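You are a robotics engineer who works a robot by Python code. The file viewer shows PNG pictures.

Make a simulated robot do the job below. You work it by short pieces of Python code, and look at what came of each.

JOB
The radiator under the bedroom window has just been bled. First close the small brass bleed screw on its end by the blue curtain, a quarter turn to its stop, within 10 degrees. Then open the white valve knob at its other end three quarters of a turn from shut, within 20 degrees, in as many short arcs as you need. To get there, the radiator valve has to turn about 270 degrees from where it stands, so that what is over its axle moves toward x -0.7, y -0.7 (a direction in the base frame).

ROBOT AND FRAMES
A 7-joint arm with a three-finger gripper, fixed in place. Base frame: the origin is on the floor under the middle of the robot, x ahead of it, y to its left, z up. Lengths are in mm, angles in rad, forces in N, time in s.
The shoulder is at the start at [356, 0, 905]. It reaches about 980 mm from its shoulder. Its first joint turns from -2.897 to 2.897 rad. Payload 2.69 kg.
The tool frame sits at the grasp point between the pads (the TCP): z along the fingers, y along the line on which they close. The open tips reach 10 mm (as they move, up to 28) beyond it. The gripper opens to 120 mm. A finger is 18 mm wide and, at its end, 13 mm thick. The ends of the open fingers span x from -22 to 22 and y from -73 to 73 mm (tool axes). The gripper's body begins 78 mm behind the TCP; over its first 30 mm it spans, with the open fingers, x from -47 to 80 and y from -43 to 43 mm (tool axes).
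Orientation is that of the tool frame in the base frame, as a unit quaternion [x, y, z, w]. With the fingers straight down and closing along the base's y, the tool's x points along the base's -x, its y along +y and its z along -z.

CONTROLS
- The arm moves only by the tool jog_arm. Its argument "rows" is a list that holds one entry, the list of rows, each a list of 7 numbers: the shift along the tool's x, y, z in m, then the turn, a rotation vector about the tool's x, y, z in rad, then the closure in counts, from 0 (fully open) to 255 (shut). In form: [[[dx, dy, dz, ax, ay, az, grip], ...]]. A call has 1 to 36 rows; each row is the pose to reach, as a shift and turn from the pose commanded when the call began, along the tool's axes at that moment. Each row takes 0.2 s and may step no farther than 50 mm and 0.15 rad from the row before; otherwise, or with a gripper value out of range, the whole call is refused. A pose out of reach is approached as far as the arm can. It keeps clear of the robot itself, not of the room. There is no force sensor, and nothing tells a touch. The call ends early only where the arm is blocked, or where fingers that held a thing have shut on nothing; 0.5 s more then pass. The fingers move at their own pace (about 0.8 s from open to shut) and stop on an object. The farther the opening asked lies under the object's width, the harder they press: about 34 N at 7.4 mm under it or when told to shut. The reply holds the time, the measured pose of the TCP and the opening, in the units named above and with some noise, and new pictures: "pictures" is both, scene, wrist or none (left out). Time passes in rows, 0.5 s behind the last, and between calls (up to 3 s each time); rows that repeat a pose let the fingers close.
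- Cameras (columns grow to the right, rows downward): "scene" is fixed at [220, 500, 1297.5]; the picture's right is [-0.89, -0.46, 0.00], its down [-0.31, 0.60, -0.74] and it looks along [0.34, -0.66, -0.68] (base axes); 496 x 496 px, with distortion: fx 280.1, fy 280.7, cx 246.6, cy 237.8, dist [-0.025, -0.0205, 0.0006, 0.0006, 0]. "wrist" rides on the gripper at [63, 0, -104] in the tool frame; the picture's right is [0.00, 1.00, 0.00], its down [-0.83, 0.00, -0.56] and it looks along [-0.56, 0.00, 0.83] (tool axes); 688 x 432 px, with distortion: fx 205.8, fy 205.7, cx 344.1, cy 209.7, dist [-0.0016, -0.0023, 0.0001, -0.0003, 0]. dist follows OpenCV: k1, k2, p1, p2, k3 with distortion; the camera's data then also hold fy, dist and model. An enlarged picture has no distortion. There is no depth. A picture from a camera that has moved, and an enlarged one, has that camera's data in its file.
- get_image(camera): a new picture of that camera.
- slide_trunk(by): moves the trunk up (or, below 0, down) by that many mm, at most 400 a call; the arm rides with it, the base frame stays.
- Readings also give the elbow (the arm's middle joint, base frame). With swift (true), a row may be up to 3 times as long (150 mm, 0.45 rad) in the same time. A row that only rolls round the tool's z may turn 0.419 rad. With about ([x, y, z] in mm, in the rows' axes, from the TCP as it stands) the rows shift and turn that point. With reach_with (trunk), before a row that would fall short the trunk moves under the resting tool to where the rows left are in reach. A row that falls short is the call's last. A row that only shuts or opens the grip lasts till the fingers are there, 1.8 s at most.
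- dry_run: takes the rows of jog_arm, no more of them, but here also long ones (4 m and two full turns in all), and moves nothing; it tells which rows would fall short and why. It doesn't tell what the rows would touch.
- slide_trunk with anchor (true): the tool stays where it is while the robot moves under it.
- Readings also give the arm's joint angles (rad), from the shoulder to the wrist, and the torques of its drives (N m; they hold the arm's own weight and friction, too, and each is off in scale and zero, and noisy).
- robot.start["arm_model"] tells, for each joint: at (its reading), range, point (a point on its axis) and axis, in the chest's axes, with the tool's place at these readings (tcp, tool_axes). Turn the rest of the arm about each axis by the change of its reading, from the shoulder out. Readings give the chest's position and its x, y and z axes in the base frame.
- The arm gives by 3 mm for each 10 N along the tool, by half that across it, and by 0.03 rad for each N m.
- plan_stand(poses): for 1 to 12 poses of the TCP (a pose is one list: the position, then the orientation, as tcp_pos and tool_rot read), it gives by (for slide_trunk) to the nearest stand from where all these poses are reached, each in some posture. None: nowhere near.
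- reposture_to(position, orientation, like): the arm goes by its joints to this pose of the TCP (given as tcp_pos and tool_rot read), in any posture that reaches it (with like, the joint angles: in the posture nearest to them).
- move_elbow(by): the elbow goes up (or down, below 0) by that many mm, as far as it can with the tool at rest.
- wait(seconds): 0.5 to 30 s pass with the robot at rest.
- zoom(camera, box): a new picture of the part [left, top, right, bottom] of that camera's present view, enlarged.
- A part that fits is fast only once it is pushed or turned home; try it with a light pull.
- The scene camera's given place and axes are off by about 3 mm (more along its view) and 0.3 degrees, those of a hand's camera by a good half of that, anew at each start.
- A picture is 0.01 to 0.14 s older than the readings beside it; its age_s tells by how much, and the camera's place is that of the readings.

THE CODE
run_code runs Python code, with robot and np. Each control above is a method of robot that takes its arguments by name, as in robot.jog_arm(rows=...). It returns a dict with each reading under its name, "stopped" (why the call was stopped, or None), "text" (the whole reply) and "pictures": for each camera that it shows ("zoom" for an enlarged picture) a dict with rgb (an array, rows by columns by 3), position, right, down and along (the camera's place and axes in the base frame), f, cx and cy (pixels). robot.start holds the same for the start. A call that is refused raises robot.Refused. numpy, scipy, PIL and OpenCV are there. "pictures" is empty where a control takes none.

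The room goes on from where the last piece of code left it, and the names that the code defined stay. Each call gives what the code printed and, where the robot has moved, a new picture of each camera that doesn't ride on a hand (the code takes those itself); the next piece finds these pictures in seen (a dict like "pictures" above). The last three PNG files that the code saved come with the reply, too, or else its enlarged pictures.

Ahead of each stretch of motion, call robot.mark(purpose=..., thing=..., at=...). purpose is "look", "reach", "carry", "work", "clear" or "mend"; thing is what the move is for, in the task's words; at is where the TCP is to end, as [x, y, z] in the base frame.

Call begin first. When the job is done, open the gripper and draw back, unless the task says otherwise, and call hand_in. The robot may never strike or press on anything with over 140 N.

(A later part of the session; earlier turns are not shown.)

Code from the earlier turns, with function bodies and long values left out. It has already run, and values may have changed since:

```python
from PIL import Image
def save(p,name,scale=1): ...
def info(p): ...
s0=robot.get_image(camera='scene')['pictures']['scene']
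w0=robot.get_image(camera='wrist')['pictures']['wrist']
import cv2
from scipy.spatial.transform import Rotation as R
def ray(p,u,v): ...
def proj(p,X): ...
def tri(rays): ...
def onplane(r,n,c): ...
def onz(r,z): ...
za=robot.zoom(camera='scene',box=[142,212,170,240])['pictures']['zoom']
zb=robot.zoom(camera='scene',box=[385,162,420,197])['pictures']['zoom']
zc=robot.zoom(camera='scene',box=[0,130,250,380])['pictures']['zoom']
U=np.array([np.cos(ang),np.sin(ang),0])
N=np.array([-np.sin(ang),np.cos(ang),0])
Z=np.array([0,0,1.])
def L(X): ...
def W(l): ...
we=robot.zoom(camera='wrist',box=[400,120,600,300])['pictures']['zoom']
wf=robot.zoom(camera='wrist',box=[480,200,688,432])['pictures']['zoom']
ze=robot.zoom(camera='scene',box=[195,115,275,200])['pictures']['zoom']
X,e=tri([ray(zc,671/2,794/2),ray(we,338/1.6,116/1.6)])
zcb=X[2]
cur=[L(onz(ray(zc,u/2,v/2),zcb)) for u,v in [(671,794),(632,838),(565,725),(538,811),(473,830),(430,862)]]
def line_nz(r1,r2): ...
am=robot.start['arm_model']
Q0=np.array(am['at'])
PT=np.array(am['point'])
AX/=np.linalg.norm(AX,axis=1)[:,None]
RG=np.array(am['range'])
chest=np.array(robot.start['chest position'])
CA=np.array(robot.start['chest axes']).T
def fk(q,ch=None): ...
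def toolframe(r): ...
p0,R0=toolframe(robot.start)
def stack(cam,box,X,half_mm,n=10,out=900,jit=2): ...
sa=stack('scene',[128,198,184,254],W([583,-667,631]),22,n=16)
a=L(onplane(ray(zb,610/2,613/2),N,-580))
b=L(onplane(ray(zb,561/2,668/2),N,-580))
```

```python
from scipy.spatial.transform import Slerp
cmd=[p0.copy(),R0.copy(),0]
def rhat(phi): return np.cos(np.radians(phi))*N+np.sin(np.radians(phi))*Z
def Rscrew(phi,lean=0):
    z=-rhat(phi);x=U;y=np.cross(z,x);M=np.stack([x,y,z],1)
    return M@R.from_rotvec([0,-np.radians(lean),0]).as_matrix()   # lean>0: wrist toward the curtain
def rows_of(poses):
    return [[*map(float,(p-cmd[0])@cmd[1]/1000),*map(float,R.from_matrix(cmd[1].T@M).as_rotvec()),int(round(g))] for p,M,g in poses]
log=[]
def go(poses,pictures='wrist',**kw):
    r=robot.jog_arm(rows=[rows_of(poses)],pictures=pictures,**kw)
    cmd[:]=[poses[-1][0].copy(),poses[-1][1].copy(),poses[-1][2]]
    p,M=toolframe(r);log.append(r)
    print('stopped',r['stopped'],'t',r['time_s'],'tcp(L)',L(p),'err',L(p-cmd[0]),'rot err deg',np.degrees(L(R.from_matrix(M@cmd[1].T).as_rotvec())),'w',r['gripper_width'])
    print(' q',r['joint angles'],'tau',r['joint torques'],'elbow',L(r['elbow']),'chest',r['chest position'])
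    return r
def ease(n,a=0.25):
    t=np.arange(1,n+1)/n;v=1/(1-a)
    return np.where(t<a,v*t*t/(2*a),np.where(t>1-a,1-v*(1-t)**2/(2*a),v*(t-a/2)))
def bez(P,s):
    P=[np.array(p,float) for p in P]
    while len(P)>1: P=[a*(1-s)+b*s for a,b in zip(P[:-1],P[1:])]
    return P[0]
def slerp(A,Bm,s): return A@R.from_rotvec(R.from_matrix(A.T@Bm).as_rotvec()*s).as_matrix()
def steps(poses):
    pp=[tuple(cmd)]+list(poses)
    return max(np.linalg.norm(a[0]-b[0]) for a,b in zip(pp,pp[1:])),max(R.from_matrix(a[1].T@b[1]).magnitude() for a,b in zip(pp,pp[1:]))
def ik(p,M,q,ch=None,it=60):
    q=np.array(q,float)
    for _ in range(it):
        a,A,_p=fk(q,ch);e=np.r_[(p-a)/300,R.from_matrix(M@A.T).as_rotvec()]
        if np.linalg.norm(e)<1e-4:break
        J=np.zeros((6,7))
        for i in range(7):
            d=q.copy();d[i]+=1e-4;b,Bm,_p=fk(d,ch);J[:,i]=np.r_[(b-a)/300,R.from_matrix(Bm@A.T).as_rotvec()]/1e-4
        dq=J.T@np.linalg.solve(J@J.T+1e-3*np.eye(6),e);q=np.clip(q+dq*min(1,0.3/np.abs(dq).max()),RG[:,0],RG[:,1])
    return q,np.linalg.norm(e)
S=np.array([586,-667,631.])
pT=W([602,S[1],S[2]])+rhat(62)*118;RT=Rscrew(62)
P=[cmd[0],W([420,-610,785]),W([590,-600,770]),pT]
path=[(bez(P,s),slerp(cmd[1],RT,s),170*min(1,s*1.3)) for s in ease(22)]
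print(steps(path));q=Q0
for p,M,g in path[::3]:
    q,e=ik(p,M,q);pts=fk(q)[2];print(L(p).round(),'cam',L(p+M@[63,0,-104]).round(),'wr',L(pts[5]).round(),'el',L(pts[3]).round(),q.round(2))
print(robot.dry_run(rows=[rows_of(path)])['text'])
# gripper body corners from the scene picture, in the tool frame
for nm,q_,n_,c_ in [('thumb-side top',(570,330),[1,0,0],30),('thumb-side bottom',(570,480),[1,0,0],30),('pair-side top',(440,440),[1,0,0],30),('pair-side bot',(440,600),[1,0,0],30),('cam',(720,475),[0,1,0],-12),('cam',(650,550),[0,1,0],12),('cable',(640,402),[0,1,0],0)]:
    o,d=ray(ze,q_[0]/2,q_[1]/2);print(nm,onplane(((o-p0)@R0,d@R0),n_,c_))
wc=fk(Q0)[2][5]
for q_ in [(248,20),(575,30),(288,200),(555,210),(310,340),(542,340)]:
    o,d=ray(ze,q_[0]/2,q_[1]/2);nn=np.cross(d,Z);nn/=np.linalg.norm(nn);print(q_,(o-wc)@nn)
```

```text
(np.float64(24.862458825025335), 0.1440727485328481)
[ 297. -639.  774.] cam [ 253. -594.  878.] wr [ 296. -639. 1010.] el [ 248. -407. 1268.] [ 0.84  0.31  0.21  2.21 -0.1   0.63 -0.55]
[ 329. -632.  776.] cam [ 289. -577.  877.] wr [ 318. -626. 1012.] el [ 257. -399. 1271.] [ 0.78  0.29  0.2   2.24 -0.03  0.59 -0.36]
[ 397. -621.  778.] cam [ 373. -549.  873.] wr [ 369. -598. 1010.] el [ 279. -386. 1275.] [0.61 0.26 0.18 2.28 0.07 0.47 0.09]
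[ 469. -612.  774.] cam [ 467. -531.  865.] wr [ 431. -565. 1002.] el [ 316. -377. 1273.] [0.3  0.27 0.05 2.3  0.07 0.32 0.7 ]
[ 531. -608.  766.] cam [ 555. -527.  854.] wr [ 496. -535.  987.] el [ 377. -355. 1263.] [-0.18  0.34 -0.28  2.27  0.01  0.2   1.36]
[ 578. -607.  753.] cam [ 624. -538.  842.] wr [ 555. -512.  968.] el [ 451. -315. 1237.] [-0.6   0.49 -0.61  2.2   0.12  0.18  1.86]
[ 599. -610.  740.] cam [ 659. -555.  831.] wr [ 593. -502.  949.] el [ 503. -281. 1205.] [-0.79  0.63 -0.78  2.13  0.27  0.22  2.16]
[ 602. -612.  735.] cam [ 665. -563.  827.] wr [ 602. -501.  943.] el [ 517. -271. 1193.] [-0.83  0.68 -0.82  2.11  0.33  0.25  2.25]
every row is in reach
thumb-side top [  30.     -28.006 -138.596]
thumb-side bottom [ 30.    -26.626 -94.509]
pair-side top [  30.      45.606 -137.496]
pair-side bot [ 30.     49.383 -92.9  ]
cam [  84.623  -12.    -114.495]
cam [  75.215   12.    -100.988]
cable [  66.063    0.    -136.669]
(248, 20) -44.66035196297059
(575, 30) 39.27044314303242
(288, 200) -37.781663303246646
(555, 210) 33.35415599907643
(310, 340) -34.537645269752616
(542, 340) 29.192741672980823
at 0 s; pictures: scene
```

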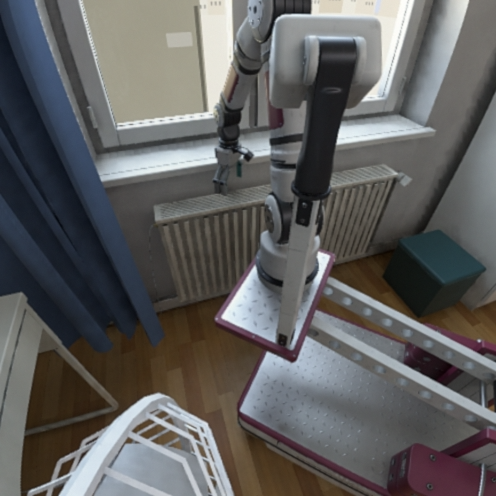

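```python
pT=W([600,S[1],S[2]])+rhat(62)*118
P=[cmd[0],W([410,-590,785]),W([585,-605,770]),pT]
path=[(bez(P,s),slerp(cmd[1],RT,s),170*min(1,(i+1)/10)) for i,s in enumerate(ease(22))]
robot.mark(purpose='reach',thing='brass bleed screw',at=pT.round().tolist())
r=go(path)
w1=r['pictures']['wrist'];save(w1,'w1.png',2)
c=proj(w1,W(S))[0];print(c)
def zoomat(cam,c,hw,hh=None):
    hh=hw if hh is None else hh
    return robot.zoom(camera=cam,box=[int(c[0]-hw),int(c[1]-hh),int(c[0]+hw),int(c[1]+hh)])['pictures']['zoom']
w1z=zoomat('wrist',c,48,30);save(w1z,'w1z.png',2)
```

```text
stopped None t 5.3 tcp(L) [ 599.192 -611.323  737.8  ] err [-0.808  0.279  2.612] rot err deg [0.037 0.045 0.102] w 40.1
 q [-0.84, 0.674, -0.843, 2.126, 0.368, 0.244, 2.197] tau [0.32, -16.62, -4.3, -5.97, 0.0, -0.83, 0.15] elbow [ 514.896 -268.416 1197.2  ] chest [357.2, -0.1, 904.0]
[343.713 155.364]
at 5 s; pictures: scene, w1.png, w1z.png
```

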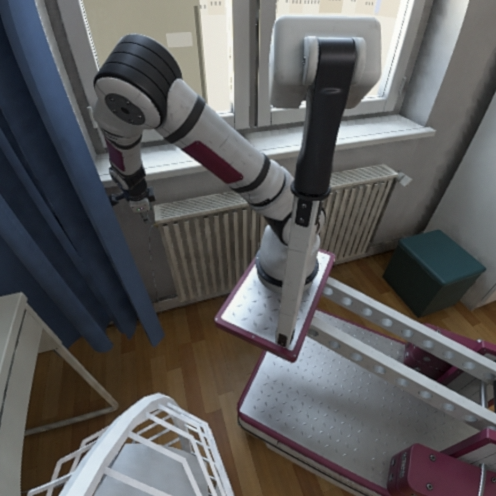

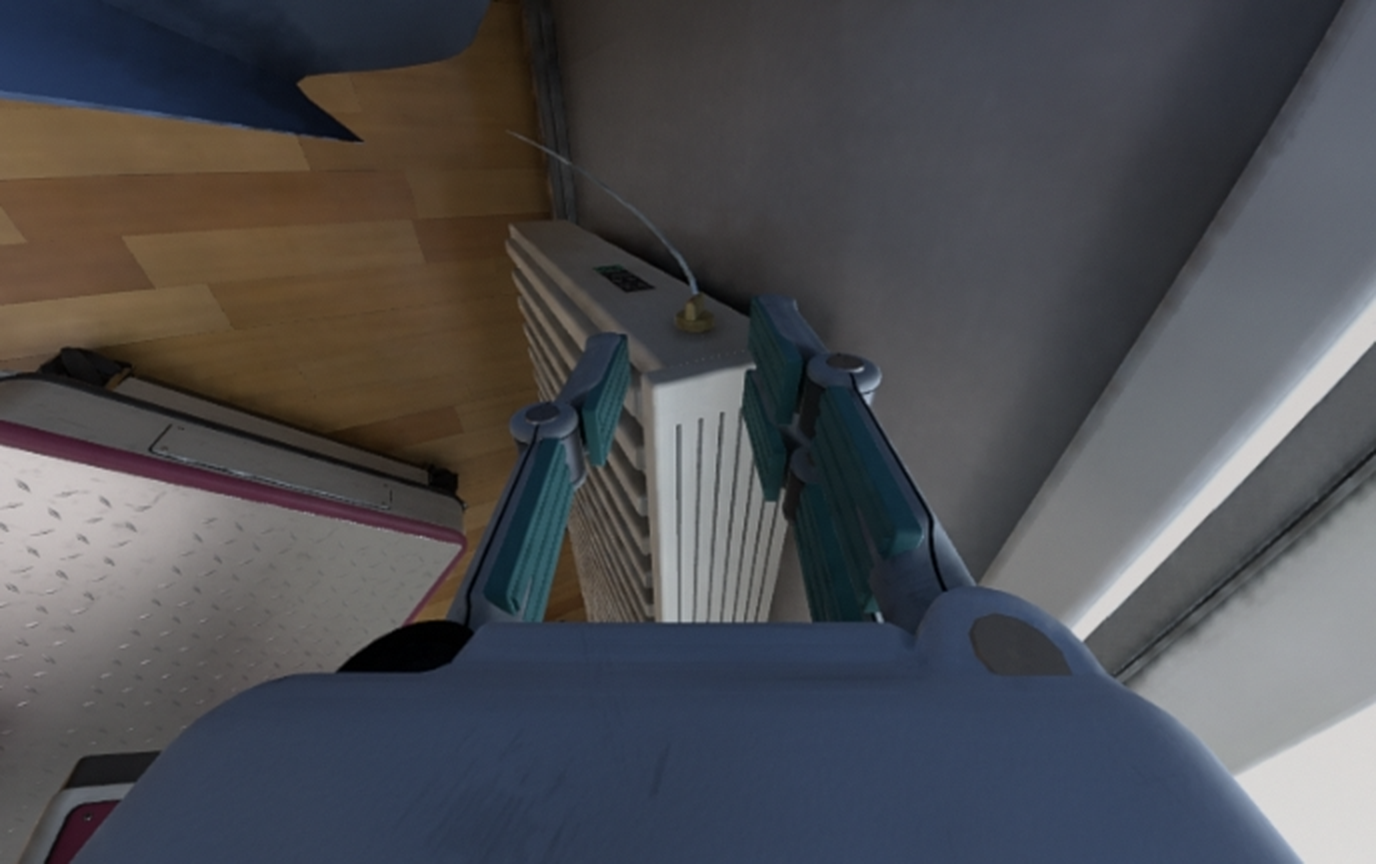

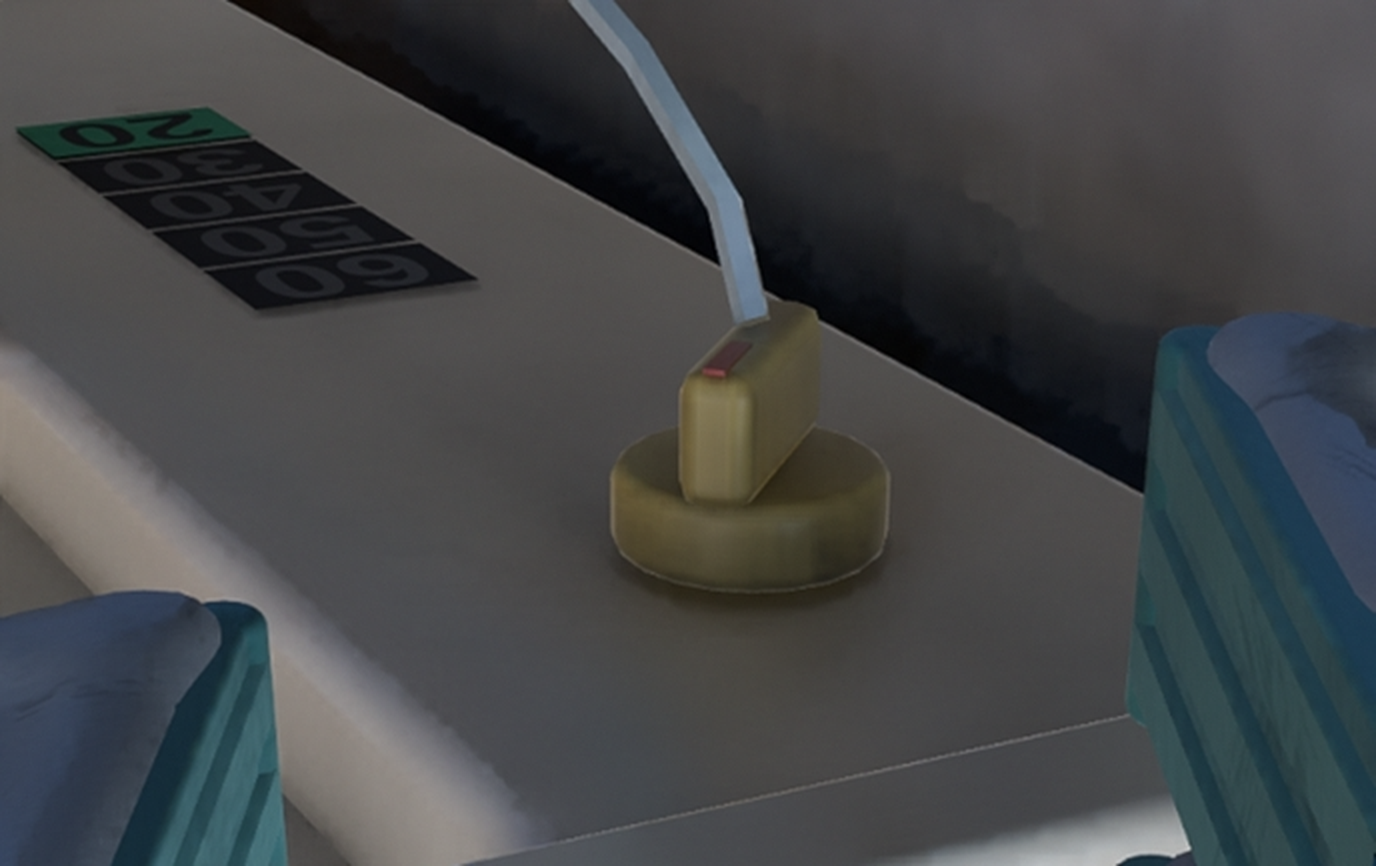

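```python
for i in range(4):
    rr=robot.get_image(camera='wrist');print({k:rr[k] for k in rr if k in('tcp_pos','tool_rot','time_s')},rr['pictures']['wrist']['position'])
print(info(w1),info(w1z));print(L(fk(r['joint angles'],np.array(r['chest position']))[0]))
h=lambda p,u,v,s=2: ray(p,(u+.5)/s-.5,(v+.5)/s-.5)
X,e=tri([h(w1z,714,374),ray(sa,266,452)]);print('red end',L(X),e)
X,e=tri([h(w1z,750,319),ray(sa,272,487)]);print('jet root',L(X),e)
X,e=tri([h(w1,651,381),h(za,489,386)]);print('cap corner',L(X),e)
for u_ in (589,591,593):
    pts=[L(onplane(h(w1z,*q),U,u_)) for q in [(683,384),(750,384),(817,308),(750,335),(714,372),(740,341)]]
    print(u_,np.array(pts),np.degrees(np.arctan2(*(pts[1]-pts[2])[[2,1]])),np.degrees(np.arctan2(*(pts[4]-pts[5])[[2,1]])))
print('curtain',[L(onz(h(w1,*q),150)) for q in [(361,141),(298,82),(455,55),(490,0)]], L(onplane(h(w1,0,95),U,663)))
print('wall',L(onz(h(w1,553,210),0)),'jet end',L(onz(h(w1,507,131),0)))
print('sill',line_nz(ray(ze,0,615/2),h(w1,1376,297)),line_nz(ray(ze,0,686/2),h(w1,1340,0)))
w1f=robot.zoom(camera='wrist',box=[245,135,445,265])['pictures']['zoom'];save(w1f,'w1f.png',2)
s1=robot.zoom(camera='scene',box=[95,160,185,250])['pictures']['zoom'];save(s1,'s1.png',2)
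```

```text
{} [865.3  76.4 828.4]
{} [865.3  76.4 828.4]
{} [865.3  76.4 828.4]
{} [865.3  76.4 828.4]
{'position': array([865.3,  76.4, 828.4]), 'right': array([ 0.634, -0.615,  0.469]), 'down': array([-0.766, -0.413,  0.493]), 'along': array([-0.109, -0.672, -0.733]), 'f': 205.8, 'cx': 344.1, 'cy': 209.7, 'fy': 205.7, 'dist': array([-0.002, -0.002,  0.   , -0.   ,  0.   ]), 'model': 'radial', 'age_s': 0.019} {'position': array([865.3,  76.4, 828.4]), 'right': array([ 0.634, -0.615,  0.469]), 'down': array([-0.766, -0.413,  0.493]), 'along': array([-0.109, -0.672, -0.733]), 'f': 1474.6, 'cx': 351.7, 'cy': 608.6, 'age_s': 0.019}
[ 598.086 -611.753  739.426]
red end [ 591.428 -667.448  632.7  ] [0.0, 0.0]
jet root [ 592.378 -675.018  624.624] [0.1, 0.1]
cap corner [ 575.746 -623.378  681.013] [1.3, 1.3]
589 [[ 589.    -667.752  627.004]
 [ 589.    -672.43   629.343]
 [ 589.    -687.037  614.364]
 [ 589.    -678.452  618.355]
 [ 589.    -671.315  625.471]
 [ 589.    -676.959  619.392]] 45.72110977414644 47.125724357897916
591 [[ 591.    -664.87   632.49 ]
 [ 591.    -669.421  634.764]
 [ 591.    -683.629  620.193]
 [ 591.    -675.279  624.076]
 [ 591.    -668.335  630.999]
 [ 591.    -673.826  625.084]] 45.721109774146676 47.125724357898875
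593 [[ 593.    -661.988  637.975]
 [ 593.    -666.411  640.186]
 [ 593.    -680.222  626.023]
 [ 593.    -672.105  629.797]
 [ 593.    -665.356  636.526]
 [ 593.    -670.693  630.777]] 45.72110977414645 47.125724357898065
curtain [array([ 665.183, -496.951,  150.   ]), array([ 716.692, -459.65 ,  150.   ]), array([ 748.498, -617.353,  150.   ]), array([ 799.45 , -666.948,  150.   ])] [ 663.    -557.286  818.648]
wall [ 566.391 -731.327    0.   ] jet end [ 680.279 -679.632    0.   ]
sill [-695.56   823.117] [-701.213  796.758]
at 5 s; pictures: w1f.png, s1.png
```

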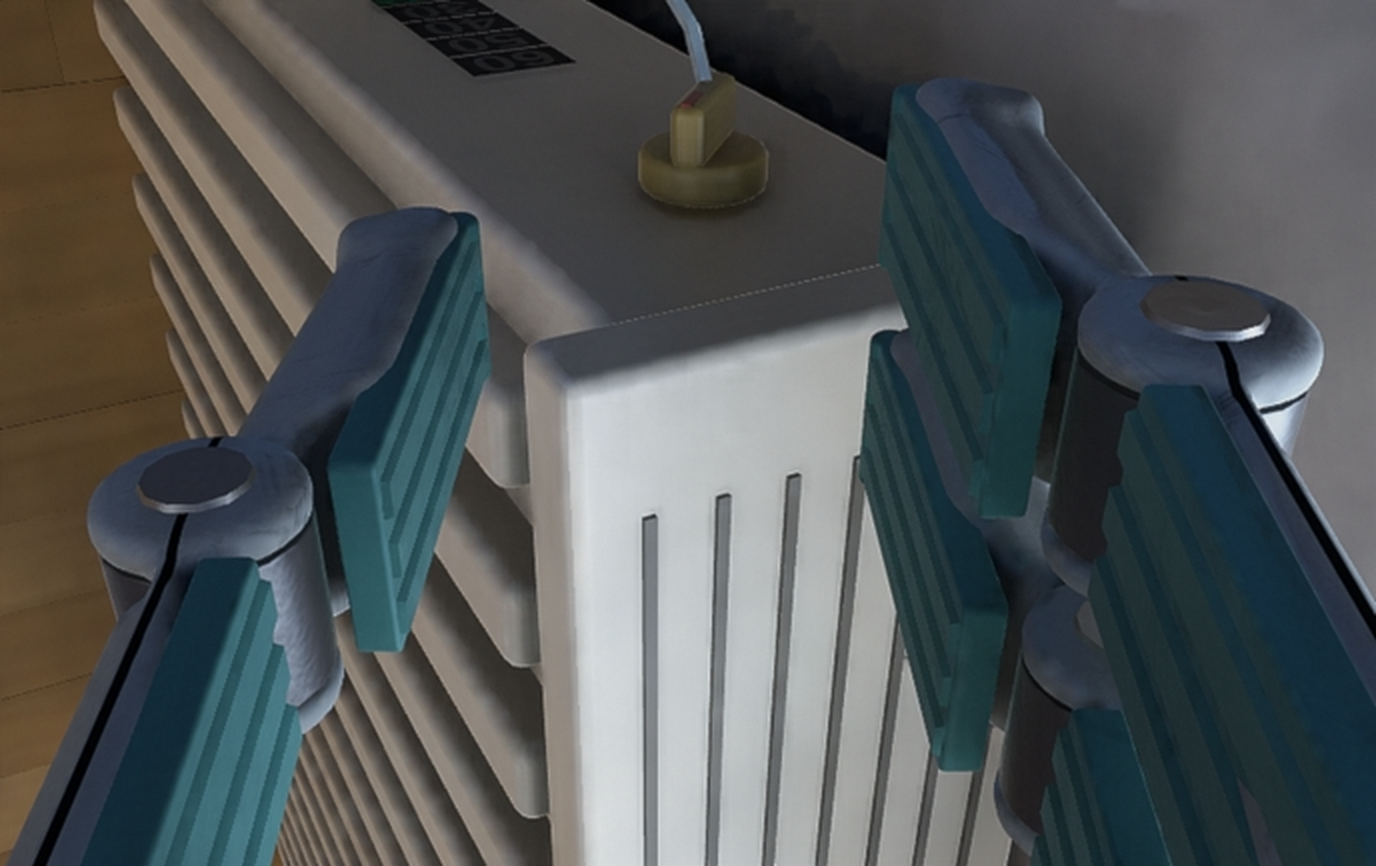

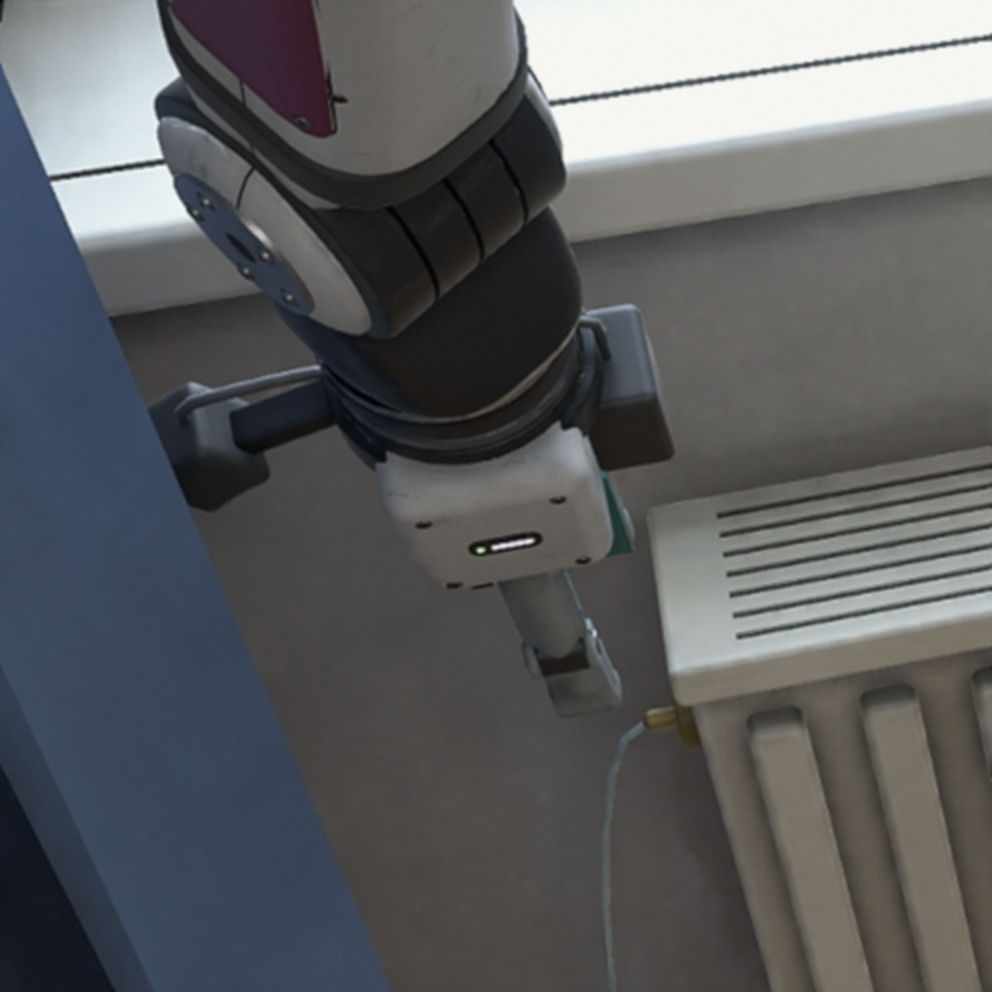

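```python
p1,R1=toolframe(r)
def T(rr,p,M): return ((rr[0]-p)@M,rr[1]@M)
print('cam in tool',T(h(w1f,0,0),p1,R1)[0])
for q in [(478,216),(491,377),(378,458),(404,650)]: print('thumb',q,onplane(T(h(w1f,*q),p1,R1),[0,1,0],-20.05))
for q in [(896,87),(880,282),(873,335),(861,478),(1013,305),(980,517),(965,615),(941,771)]: print('pair',q,onplane(T(h(w1f,*q),p1,R1),[0,1,0],20.05))
from PIL import ImageDraw
def boxedges(lo,hi):
    import itertools
    V=np.array(list(itertools.product(*zip(lo,hi))),float)
    return [V[[i,j]] for i in range(8) for j in range(i) if bin(i^j).count('1')==1]
def finger_lines(p,M,w,zt):
    E=boxedges([-9,-w/2-13,zt-48],[9,-w/2,zt])+boxedges([4,w/2,zt-48],[22,w/2+13,zt])+boxedges([-22,w/2,zt-48],[-4,w/2+13,zt])
    return [e@M.T+p for e in E]
def screw_lines(c,th,hh=10,hb=6.5,rad=10,tk=2.5):   # c: centre of the wing's outer face (local)
    a=rhat(th);b=rhat(th+90);C=W(c);M=np.stack([U,a,b],1)
    E=[e@M.T+C for e in boxedges([-hh,-rad,-tk],[0,rad,tk])]
    for d in (hh,hh+hb): E.append(np.array([C-d*U+rad*rhat(t) for t in range(0,361,10)]))
    return E
def overlay(p,lines,name,s=2,col=(255,0,0)):
    im=Image.fromarray(p['rgb']).resize((int(p['rgb'].shape[1]*s),int(p['rgb'].shape[0]*s)),Image.LANCZOS);d=ImageDraw.Draw(im)
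    for l in lines: d.line([tuple(x) for x in (proj(p,l)+.5)*s-.5],fill=col,width=1)
    im.save(name)
Sc=np.array([591.2,-674.,627.])
s1b=stack('scene',[122,190,178,246],W([590,-667,640]),32,n=8)
s1b['rgb']=np.clip((s1b['rgbf']-20)*2,0,255).astype(np.uint8)
overlay(s1b,finger_lines(p1,R1,40.1,27)+screw_lines(Sc,45),'o1.png',1)
overlay(w1z,screw_lines(Sc,45),'o2.png')
overlay(w1f,finger_lines(p1,R1,40.1,27),'o3.png')
```

```text
cam in tool [  63.256   -1.019 -103.173]
thumb (478, 216) [ 13.292 -20.05   19.968]
thumb (491, 377) [ -4.061 -20.05   19.956]
thumb (378, 458) [ 16.948 -20.05  -29.25 ]
thumb (404, 650) [  1.207 -20.05  -29.381]
pair (896, 87) [22.876 20.05  29.565]
pair (880, 282) [ 2.932 20.05  28.18 ]
pair (873, 335) [-3.914 20.05  29.545]
pair (861, 478) [-21.68   20.05   28.621]
pair (1013, 305) [ 25.74   20.05  -24.798]
pair (980, 517) [  9.509  20.05  -24.702]
pair (965, 615) [  0.844  20.05  -24.719]
pair (941, 771) [-14.94   20.05  -24.715]
at 5 s; pictures: o1.png, o2.png, o3.png
```

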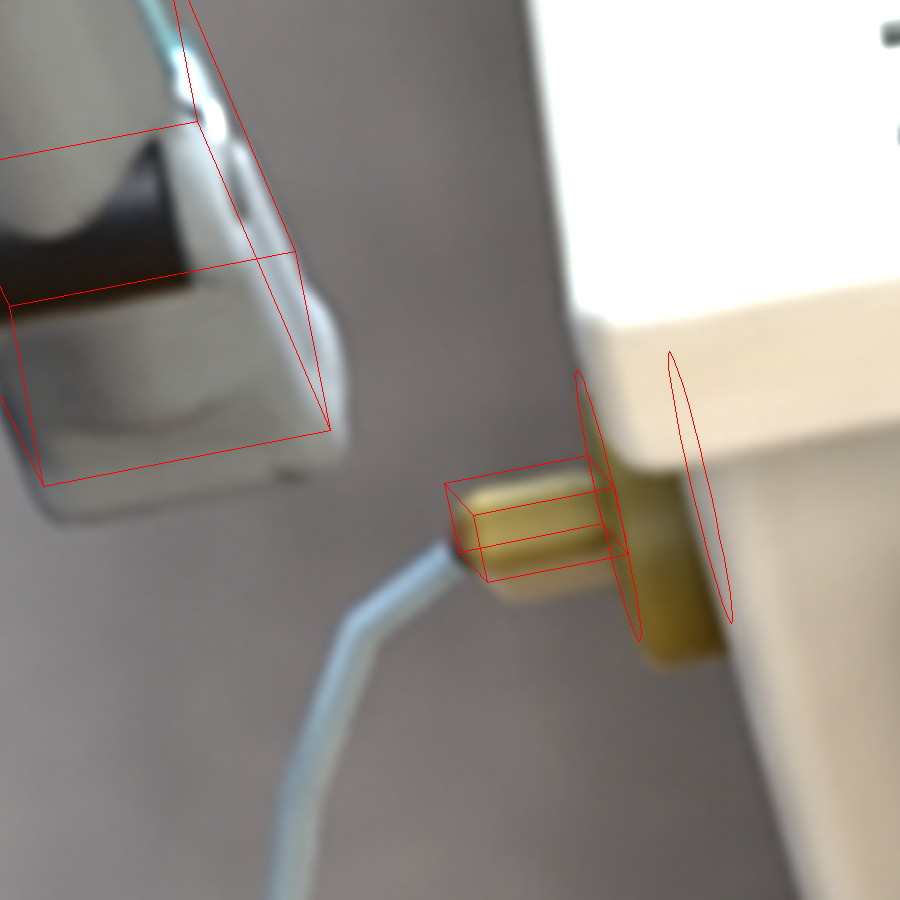

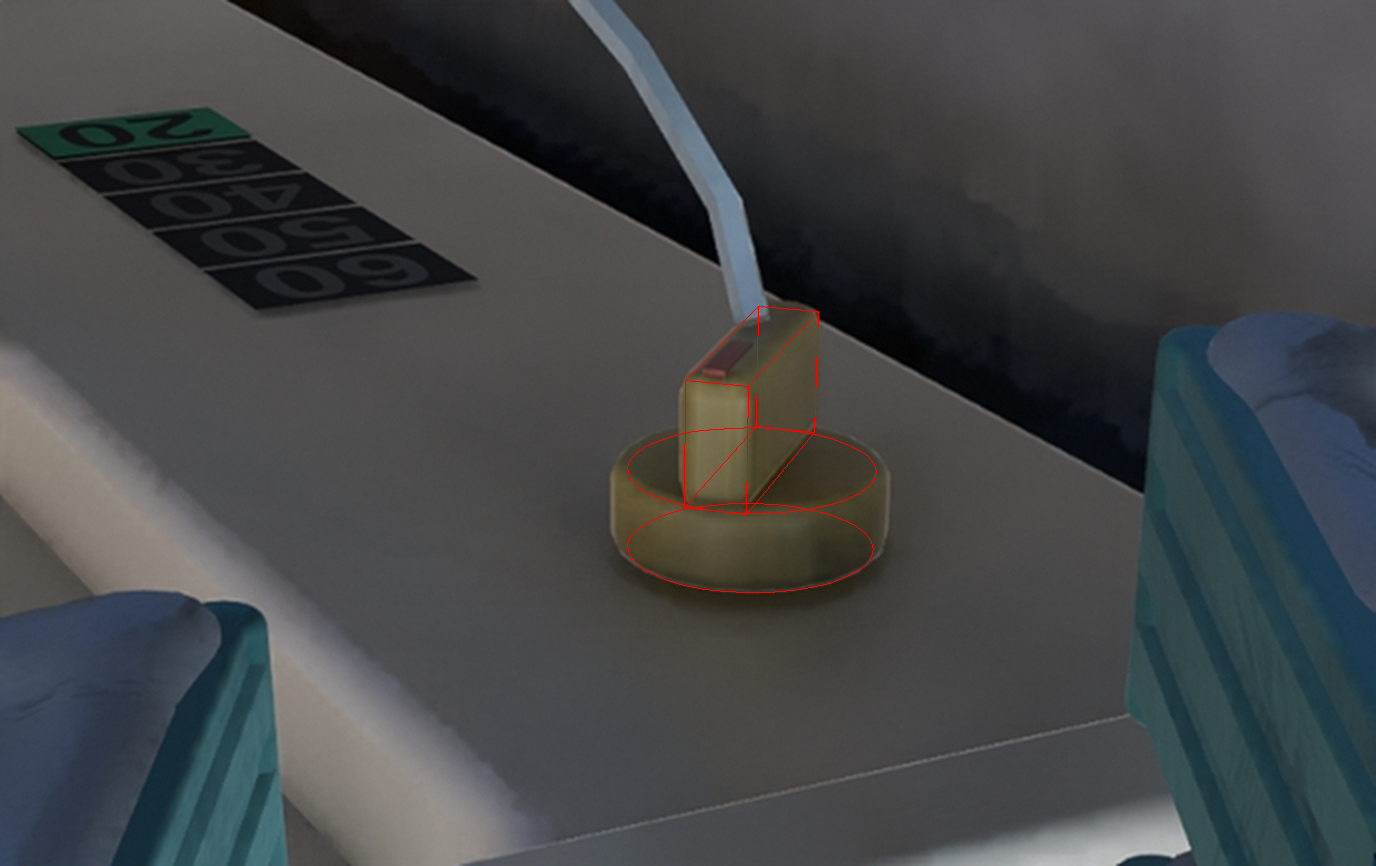

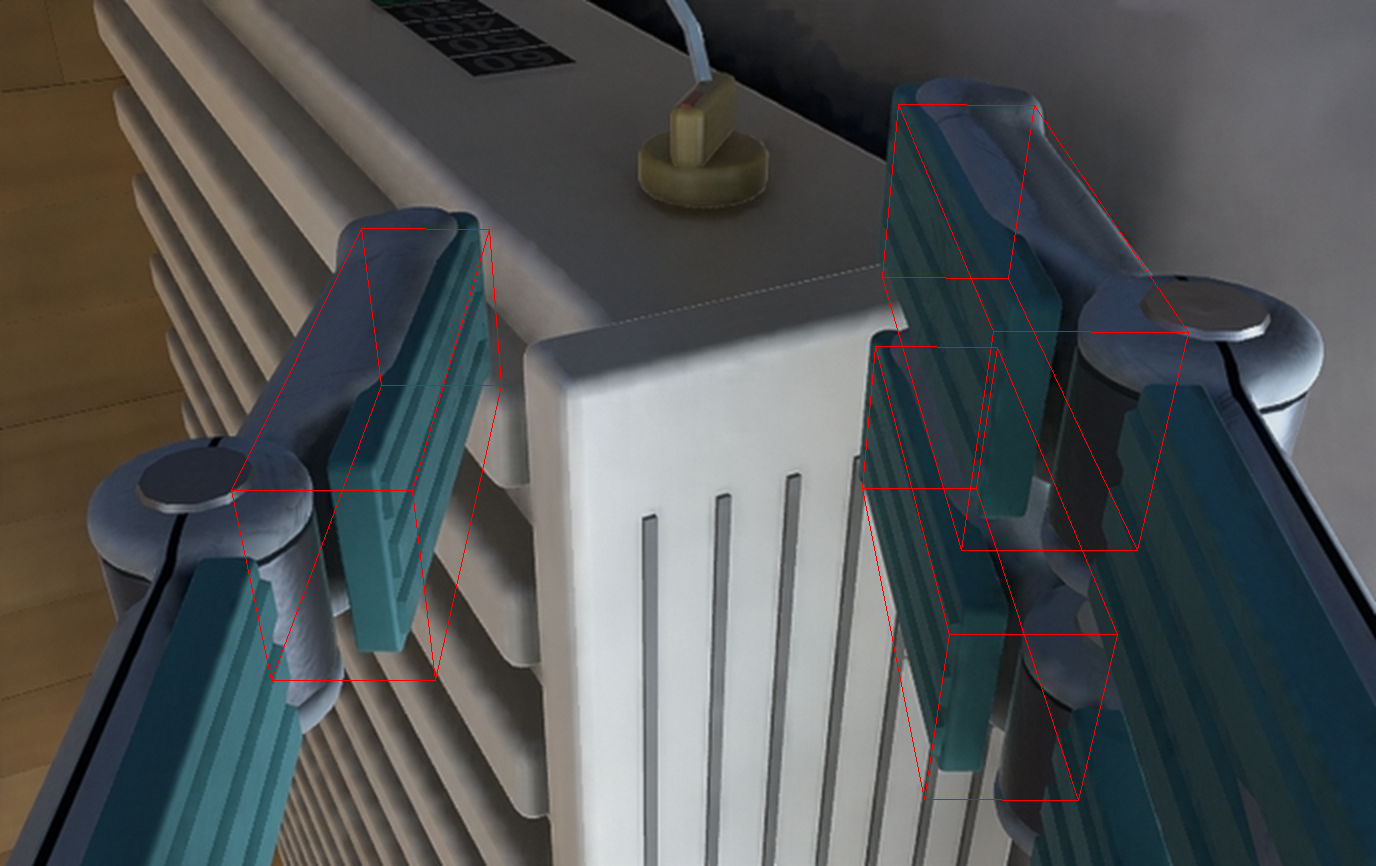

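```python
Sc=np.array([591.8,-669.,634.])
PH=55;RS=Rscrew(PH)@R.from_rotvec([0,0,-np.radians(9)]).as_matrix()
Kt=np.array([-9,-20.05,27.])
bias=p1-cmd[0];print(L(bias))
def Kpose(u,rr_,yy): 
    K=W([u,Sc[1],Sc[2]])+rr_*rhat(PH)+yy*rhat(PH+90)
    return K-RS@Kt-bias
pT=Kpose(586.5,21,-8);print(L(pT))
path=[(bez([cmd[0],cmd[0]+0.5*(pT-cmd[0])+3*U+6*rhat(PH+90),pT],s),slerp(cmd[1],RS,min(1,s*1.3)),170) for s in ease(8)]
for p,M,g in path: print(L(p+bias+M@[-22,20,27]).round(1),L(p+bias+M@Kt).round(1))
robot.mark(purpose='reach',thing='brass bleed screw',at=(pT+bias).round().tolist())
r=go(path);p2,R2=toolframe(r)
w2=r['pictures']['wrist']
w2z=zoomat('wrist',proj(w2,W(Sc))[0]+[15,10],57,36)
overlay(w2z,screw_lines([591.2,-674,627],45,rad=11,tk=2.75),'o2.png');save(w2z,'w2z.png',2)
s2=stack('scene',[122,190,178,246],W([590,-667,640]),32,n=8)
s2['rgb']=np.clip((s2['rgbf']-20)*2,0,255).astype(np.uint8)
overlay(s2,finger_lines(p2,R2,40.1,27)[:12],'o1.png',1)
```

```text
[-0.808  0.279  2.612]
[ 599.334 -650.263  676.67 ]
[ 577.6 -643.9  721.5] [ 590.2 -608.6  702.4]
[ 578.6 -650.5  715.8] [ 590.2 -615.3  695.8]
[ 579.7 -658.7  707.8] [ 589.9 -623.7  686.7]
[ 580.5 -666.3  699.5] [ 589.3 -631.6  677.3]
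[ 581.  -673.3  690.7] [ 588.4 -639.   667.5]
[ 580.9 -679.4  681.2] [ 587.4 -645.3  657.3]
[ 580.2 -683.3  673.2] [ 586.8 -649.2  649.3]
[ 579.9 -684.5  670.5] [ 586.5 -650.4  646.6]
stopped None t 7.2 tcp(L) [ 596.751 -651.684  678.6  ] err [-2.582 -1.421  1.93 ] rot err deg [-0.269 -0.03  -0.299] w 40.1
 q [-0.738, 0.85, -0.745, 2.101, 0.353, 0.016, 2.129] tau [0.52, -19.41, -5.46, -4.4, 0.21, -1.0, 0.12] elbow [ 560.753 -297.054 1144.2  ] chest [357.3, -0.1, 903.9]
at 7 s; pictures: scene, o2.png, w2z.png, o1.png
```

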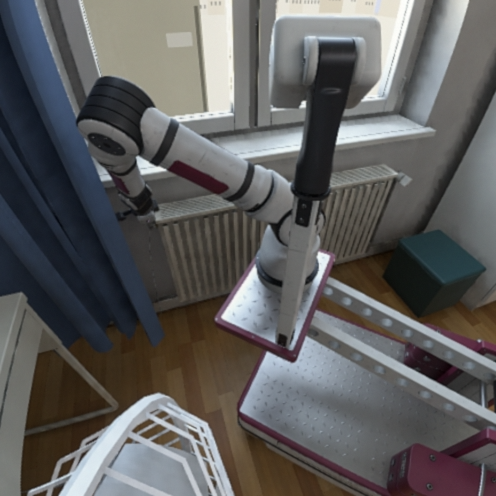

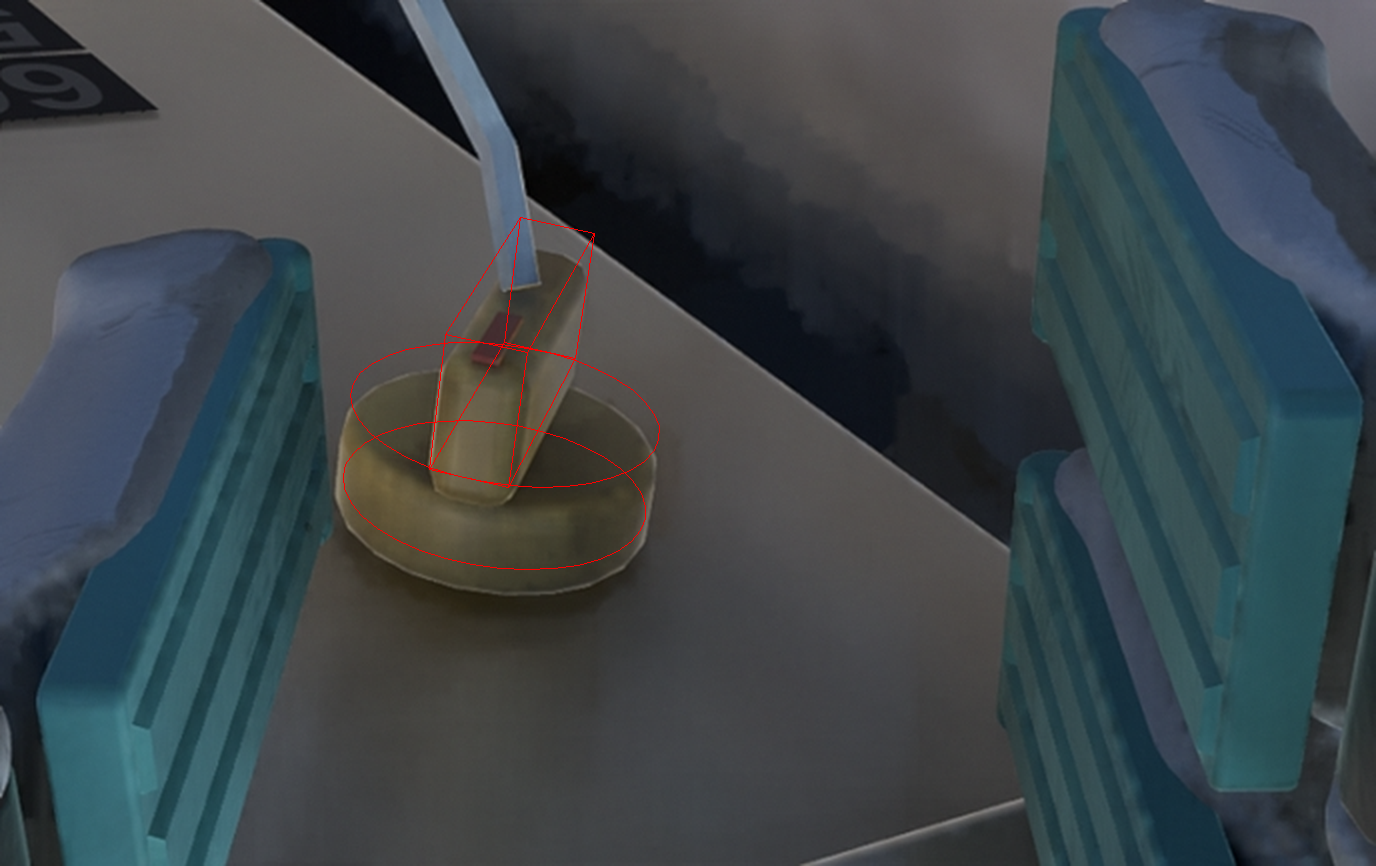

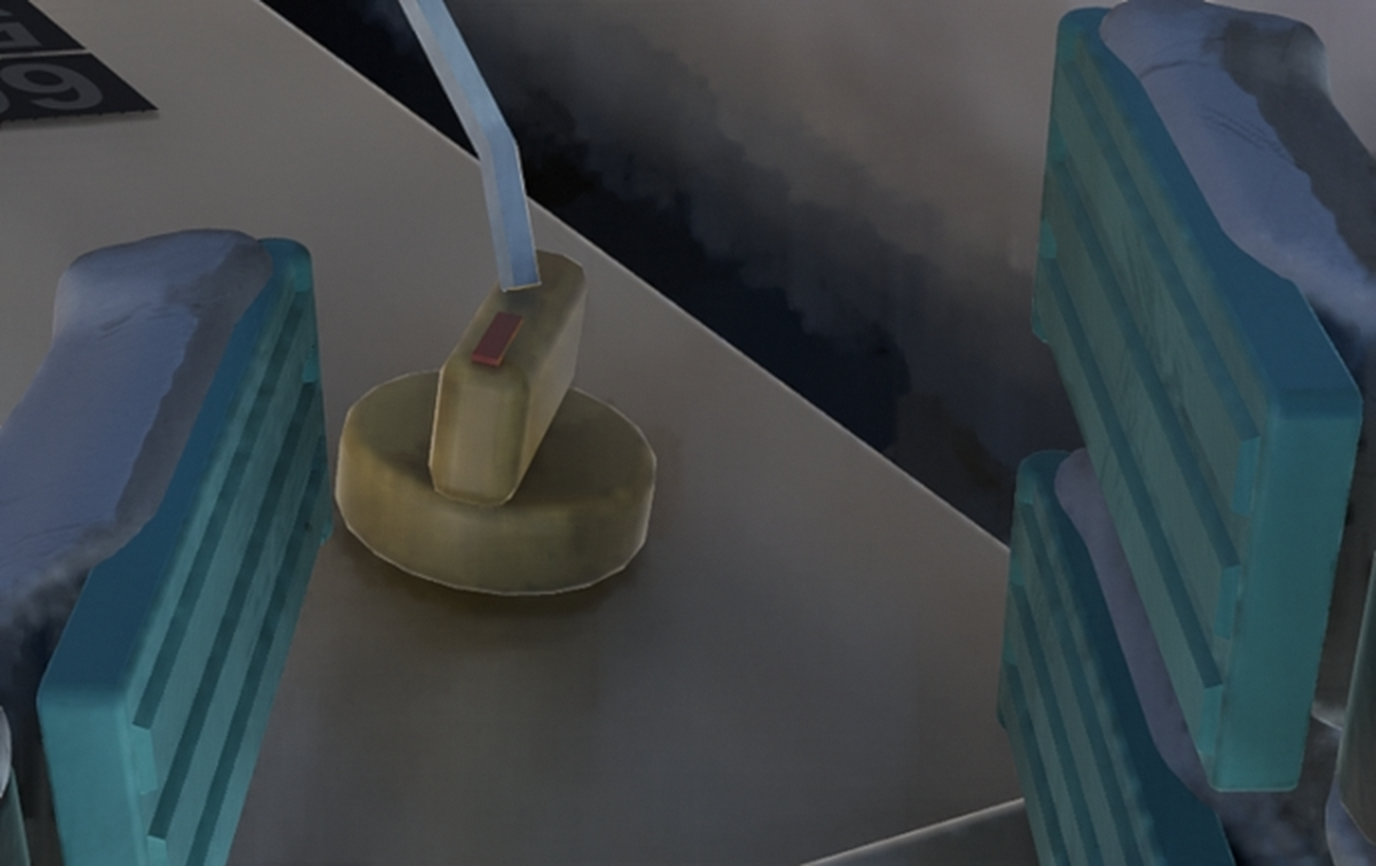

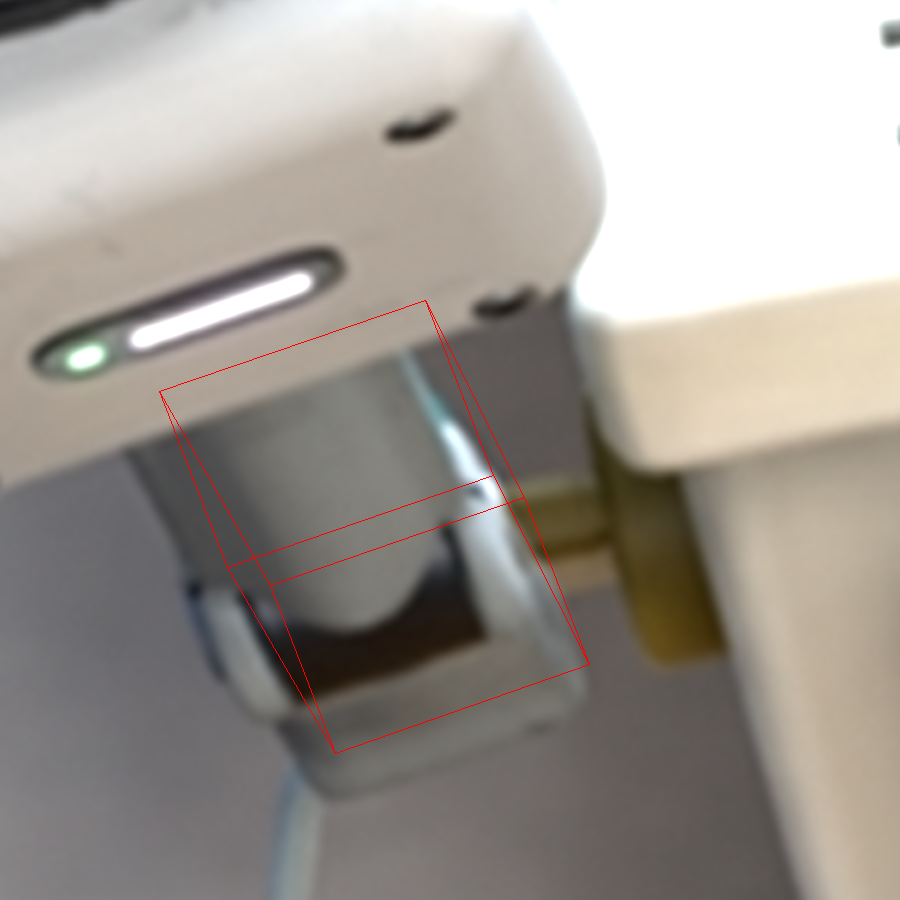

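```python
for a,b in [((703,371),(472,358)),((726,373),(500,363)),((730,341),(499,311)),((751,342),(522,315)),((735,323),(501,292)),((768,316),(540,284))]:
    X,e=tri([h(w1z,*a),h(w2z,*b)]);print(L(X),e)
def camtool(p):
    # tool frame as given by the wrist camera's data
    Cm=np.stack([p['right'],p['down'],p['along']],1);a=np.arctan2(0.5555,0.8315)+0.001
    Ct=np.array([[0,1,0],[-np.cos(a),0,-np.sin(a)],[-np.sin(a),0,np.cos(a)]]).T
    M=Cm@Ct.T;return p['position']-M@[63,0,-104],M
pc,Mc=camtool(w2z);print(L(pc),L(p2),np.degrees(R.from_matrix(Mc.T@R2).as_rotvec()))
from scipy.optimize import least_squares
obs=[((9,-1),(312,243)),((-9,-1),(334,535)),((22,1),(1059,10)),((4,1),(1031,332)),((-4,1),(1018,455)),((-22,1),(998,716))]
def res(x):
    return np.concatenate([(proj(w2z,pc+Mc@np.array([a[0]+x[0],a[1]*x[3]+x[1],x[2]]))[0]*2+.5-b) for a,b in obs])
f=least_squares(res,[0,0,27,20]);print(f.x,f.fun.round(1));fx=f.x
Kapp=np.array([-9+fx[0],-fx[3]+fx[1],fx[2]])
def rel(p,red_out,red_in,ov):
    pc,Mc=camtool(p);K=pc+Mc@Kapp
    a=onplane(h(p,*red_out),U,K@U+ov+0.5);b=onplane(h(p,*red_in),U,K@U+ov+0.5)
    return K,a,b
for ov in (4.7,5.7,6.7,7.7):
    K,a,b=rel(w2z,(486,360.5),(510.5,313),ov)
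    hubl=onplane(h(w2z,340,450),U,K@U+ov-12);hubr=onplane(h(w2z,655,485),U,K@U+ov-12)
    c=onplane(h(w2z,514,306),U,K@U+ov)
    print(ov,'K',L(K),'c',L(c),'hub',L((hubl+hubr)/2),np.linalg.norm(hubl-hubr).round(1),'ang',np.degrees(np.arctan2((a-b)@Z,(a-b)@N)).round(1),'K r,y',((K-c)@rhat(PH)).round(1),((K-c)@rhat(PH+90)).round(1))
```

```text
[ 595.162 -660.458  642.806] [0.7, 0.7]
[ 595.119 -661.815  643.827] [0.6, 0.6]
[ 595.129 -665.67   637.382] [0.6, 0.6]
[ 595.016 -667.04   638.05 ] [0.7, 0.7]
[ 595.983 -666.473  636.389] [0.8, 0.8]
[ 596.087 -669.436  636.228] [0.7, 0.7]
[ 597.472 -650.138  677.84 ] [ 596.751 -651.684  678.6  ] [-0.146 -0.014  0.253]
[ 1.461 -0.171 24.931 20.059] [-1.5  2.3  1.6 -2.3 -0.8 -0.1 -0.3 -2.8  1.8  1.9 -0.6  1. ]
4.7 K [ 586.797 -649.085  646.655] c [ 591.497 -670.797  630.823] hub [ 579.497 -670.916  631.368] 22.0 ang 46.6 K r,y 25.4 -8.7
5.7 K [ 586.797 -649.085  646.655] c [ 592.497 -669.505  632.667] hub [ 580.497 -669.815  632.93 ] 21.7 ang 46.6 K r,y 23.2 -8.7
6.7 K [ 586.797 -649.085  646.655] c [ 593.497 -668.214  634.511] hub [ 581.497 -668.715  634.493] 21.5 ang 46.6 K r,y 20.9 -8.7
7.7 K [ 586.797 -649.085  646.655] c [ 594.497 -666.922  636.355] hub [ 582.497 -667.614  636.055] 21.2 ang 46.6 K r,y 18.7 -8.7
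at 7 s; pictures: none, as the robot has not moved
```

```python
base=cmd[0].copy();r0,y0=20.5,-8.7
def Kp(rr_,yy,du=0): return (base+(rr_-r0)*rhat(PH)+(yy-y0)*rhat(PH+90)+du*U,RS,170)
path=[Kp(17,-8.6),Kp(12,-8.2),Kp(8,-7.2),Kp(6.5,-5.5),Kp(6.3,-3.8),Kp(6.5,-2.1),Kp(6.7,-0.5)]
robot.mark(purpose='work',thing='brass bleed screw',at=(path[-1][0]+bias).round().tolist())
r=go(path);p3,R3=toolframe(r)
BOX=[286,154,400,226]
w3z=robot.zoom(camera='wrist',box=BOX)['pictures']['zoom'];save(w3z,'w3z.png',2)
save(r['pictures']['wrist'],'w3.png',2)
s3=robot.zoom(camera='scene',box=[110,190,230,310])['pictures']['zoom'];save(s3,'s3.png',2)
```

```text
stopped None t 9.0 tcp(L) [ 598.22  -665.836  671.2  ] err [-1.114 -0.94   1.131] rot err deg [-0.15  -0.111 -0.436] w 40.1
 q [-0.688, 0.864, -0.719, 2.068, 0.347, 0.01, 2.115] tau [2.09, -19.21, -6.36, -4.35, 0.04, -1.02, 0.07] elbow [ 561.375 -310.917 1135.3  ] chest [357.3, -0.1, 903.9]
at 9 s; pictures: scene, w3z.png, w3.png, s3.png
```

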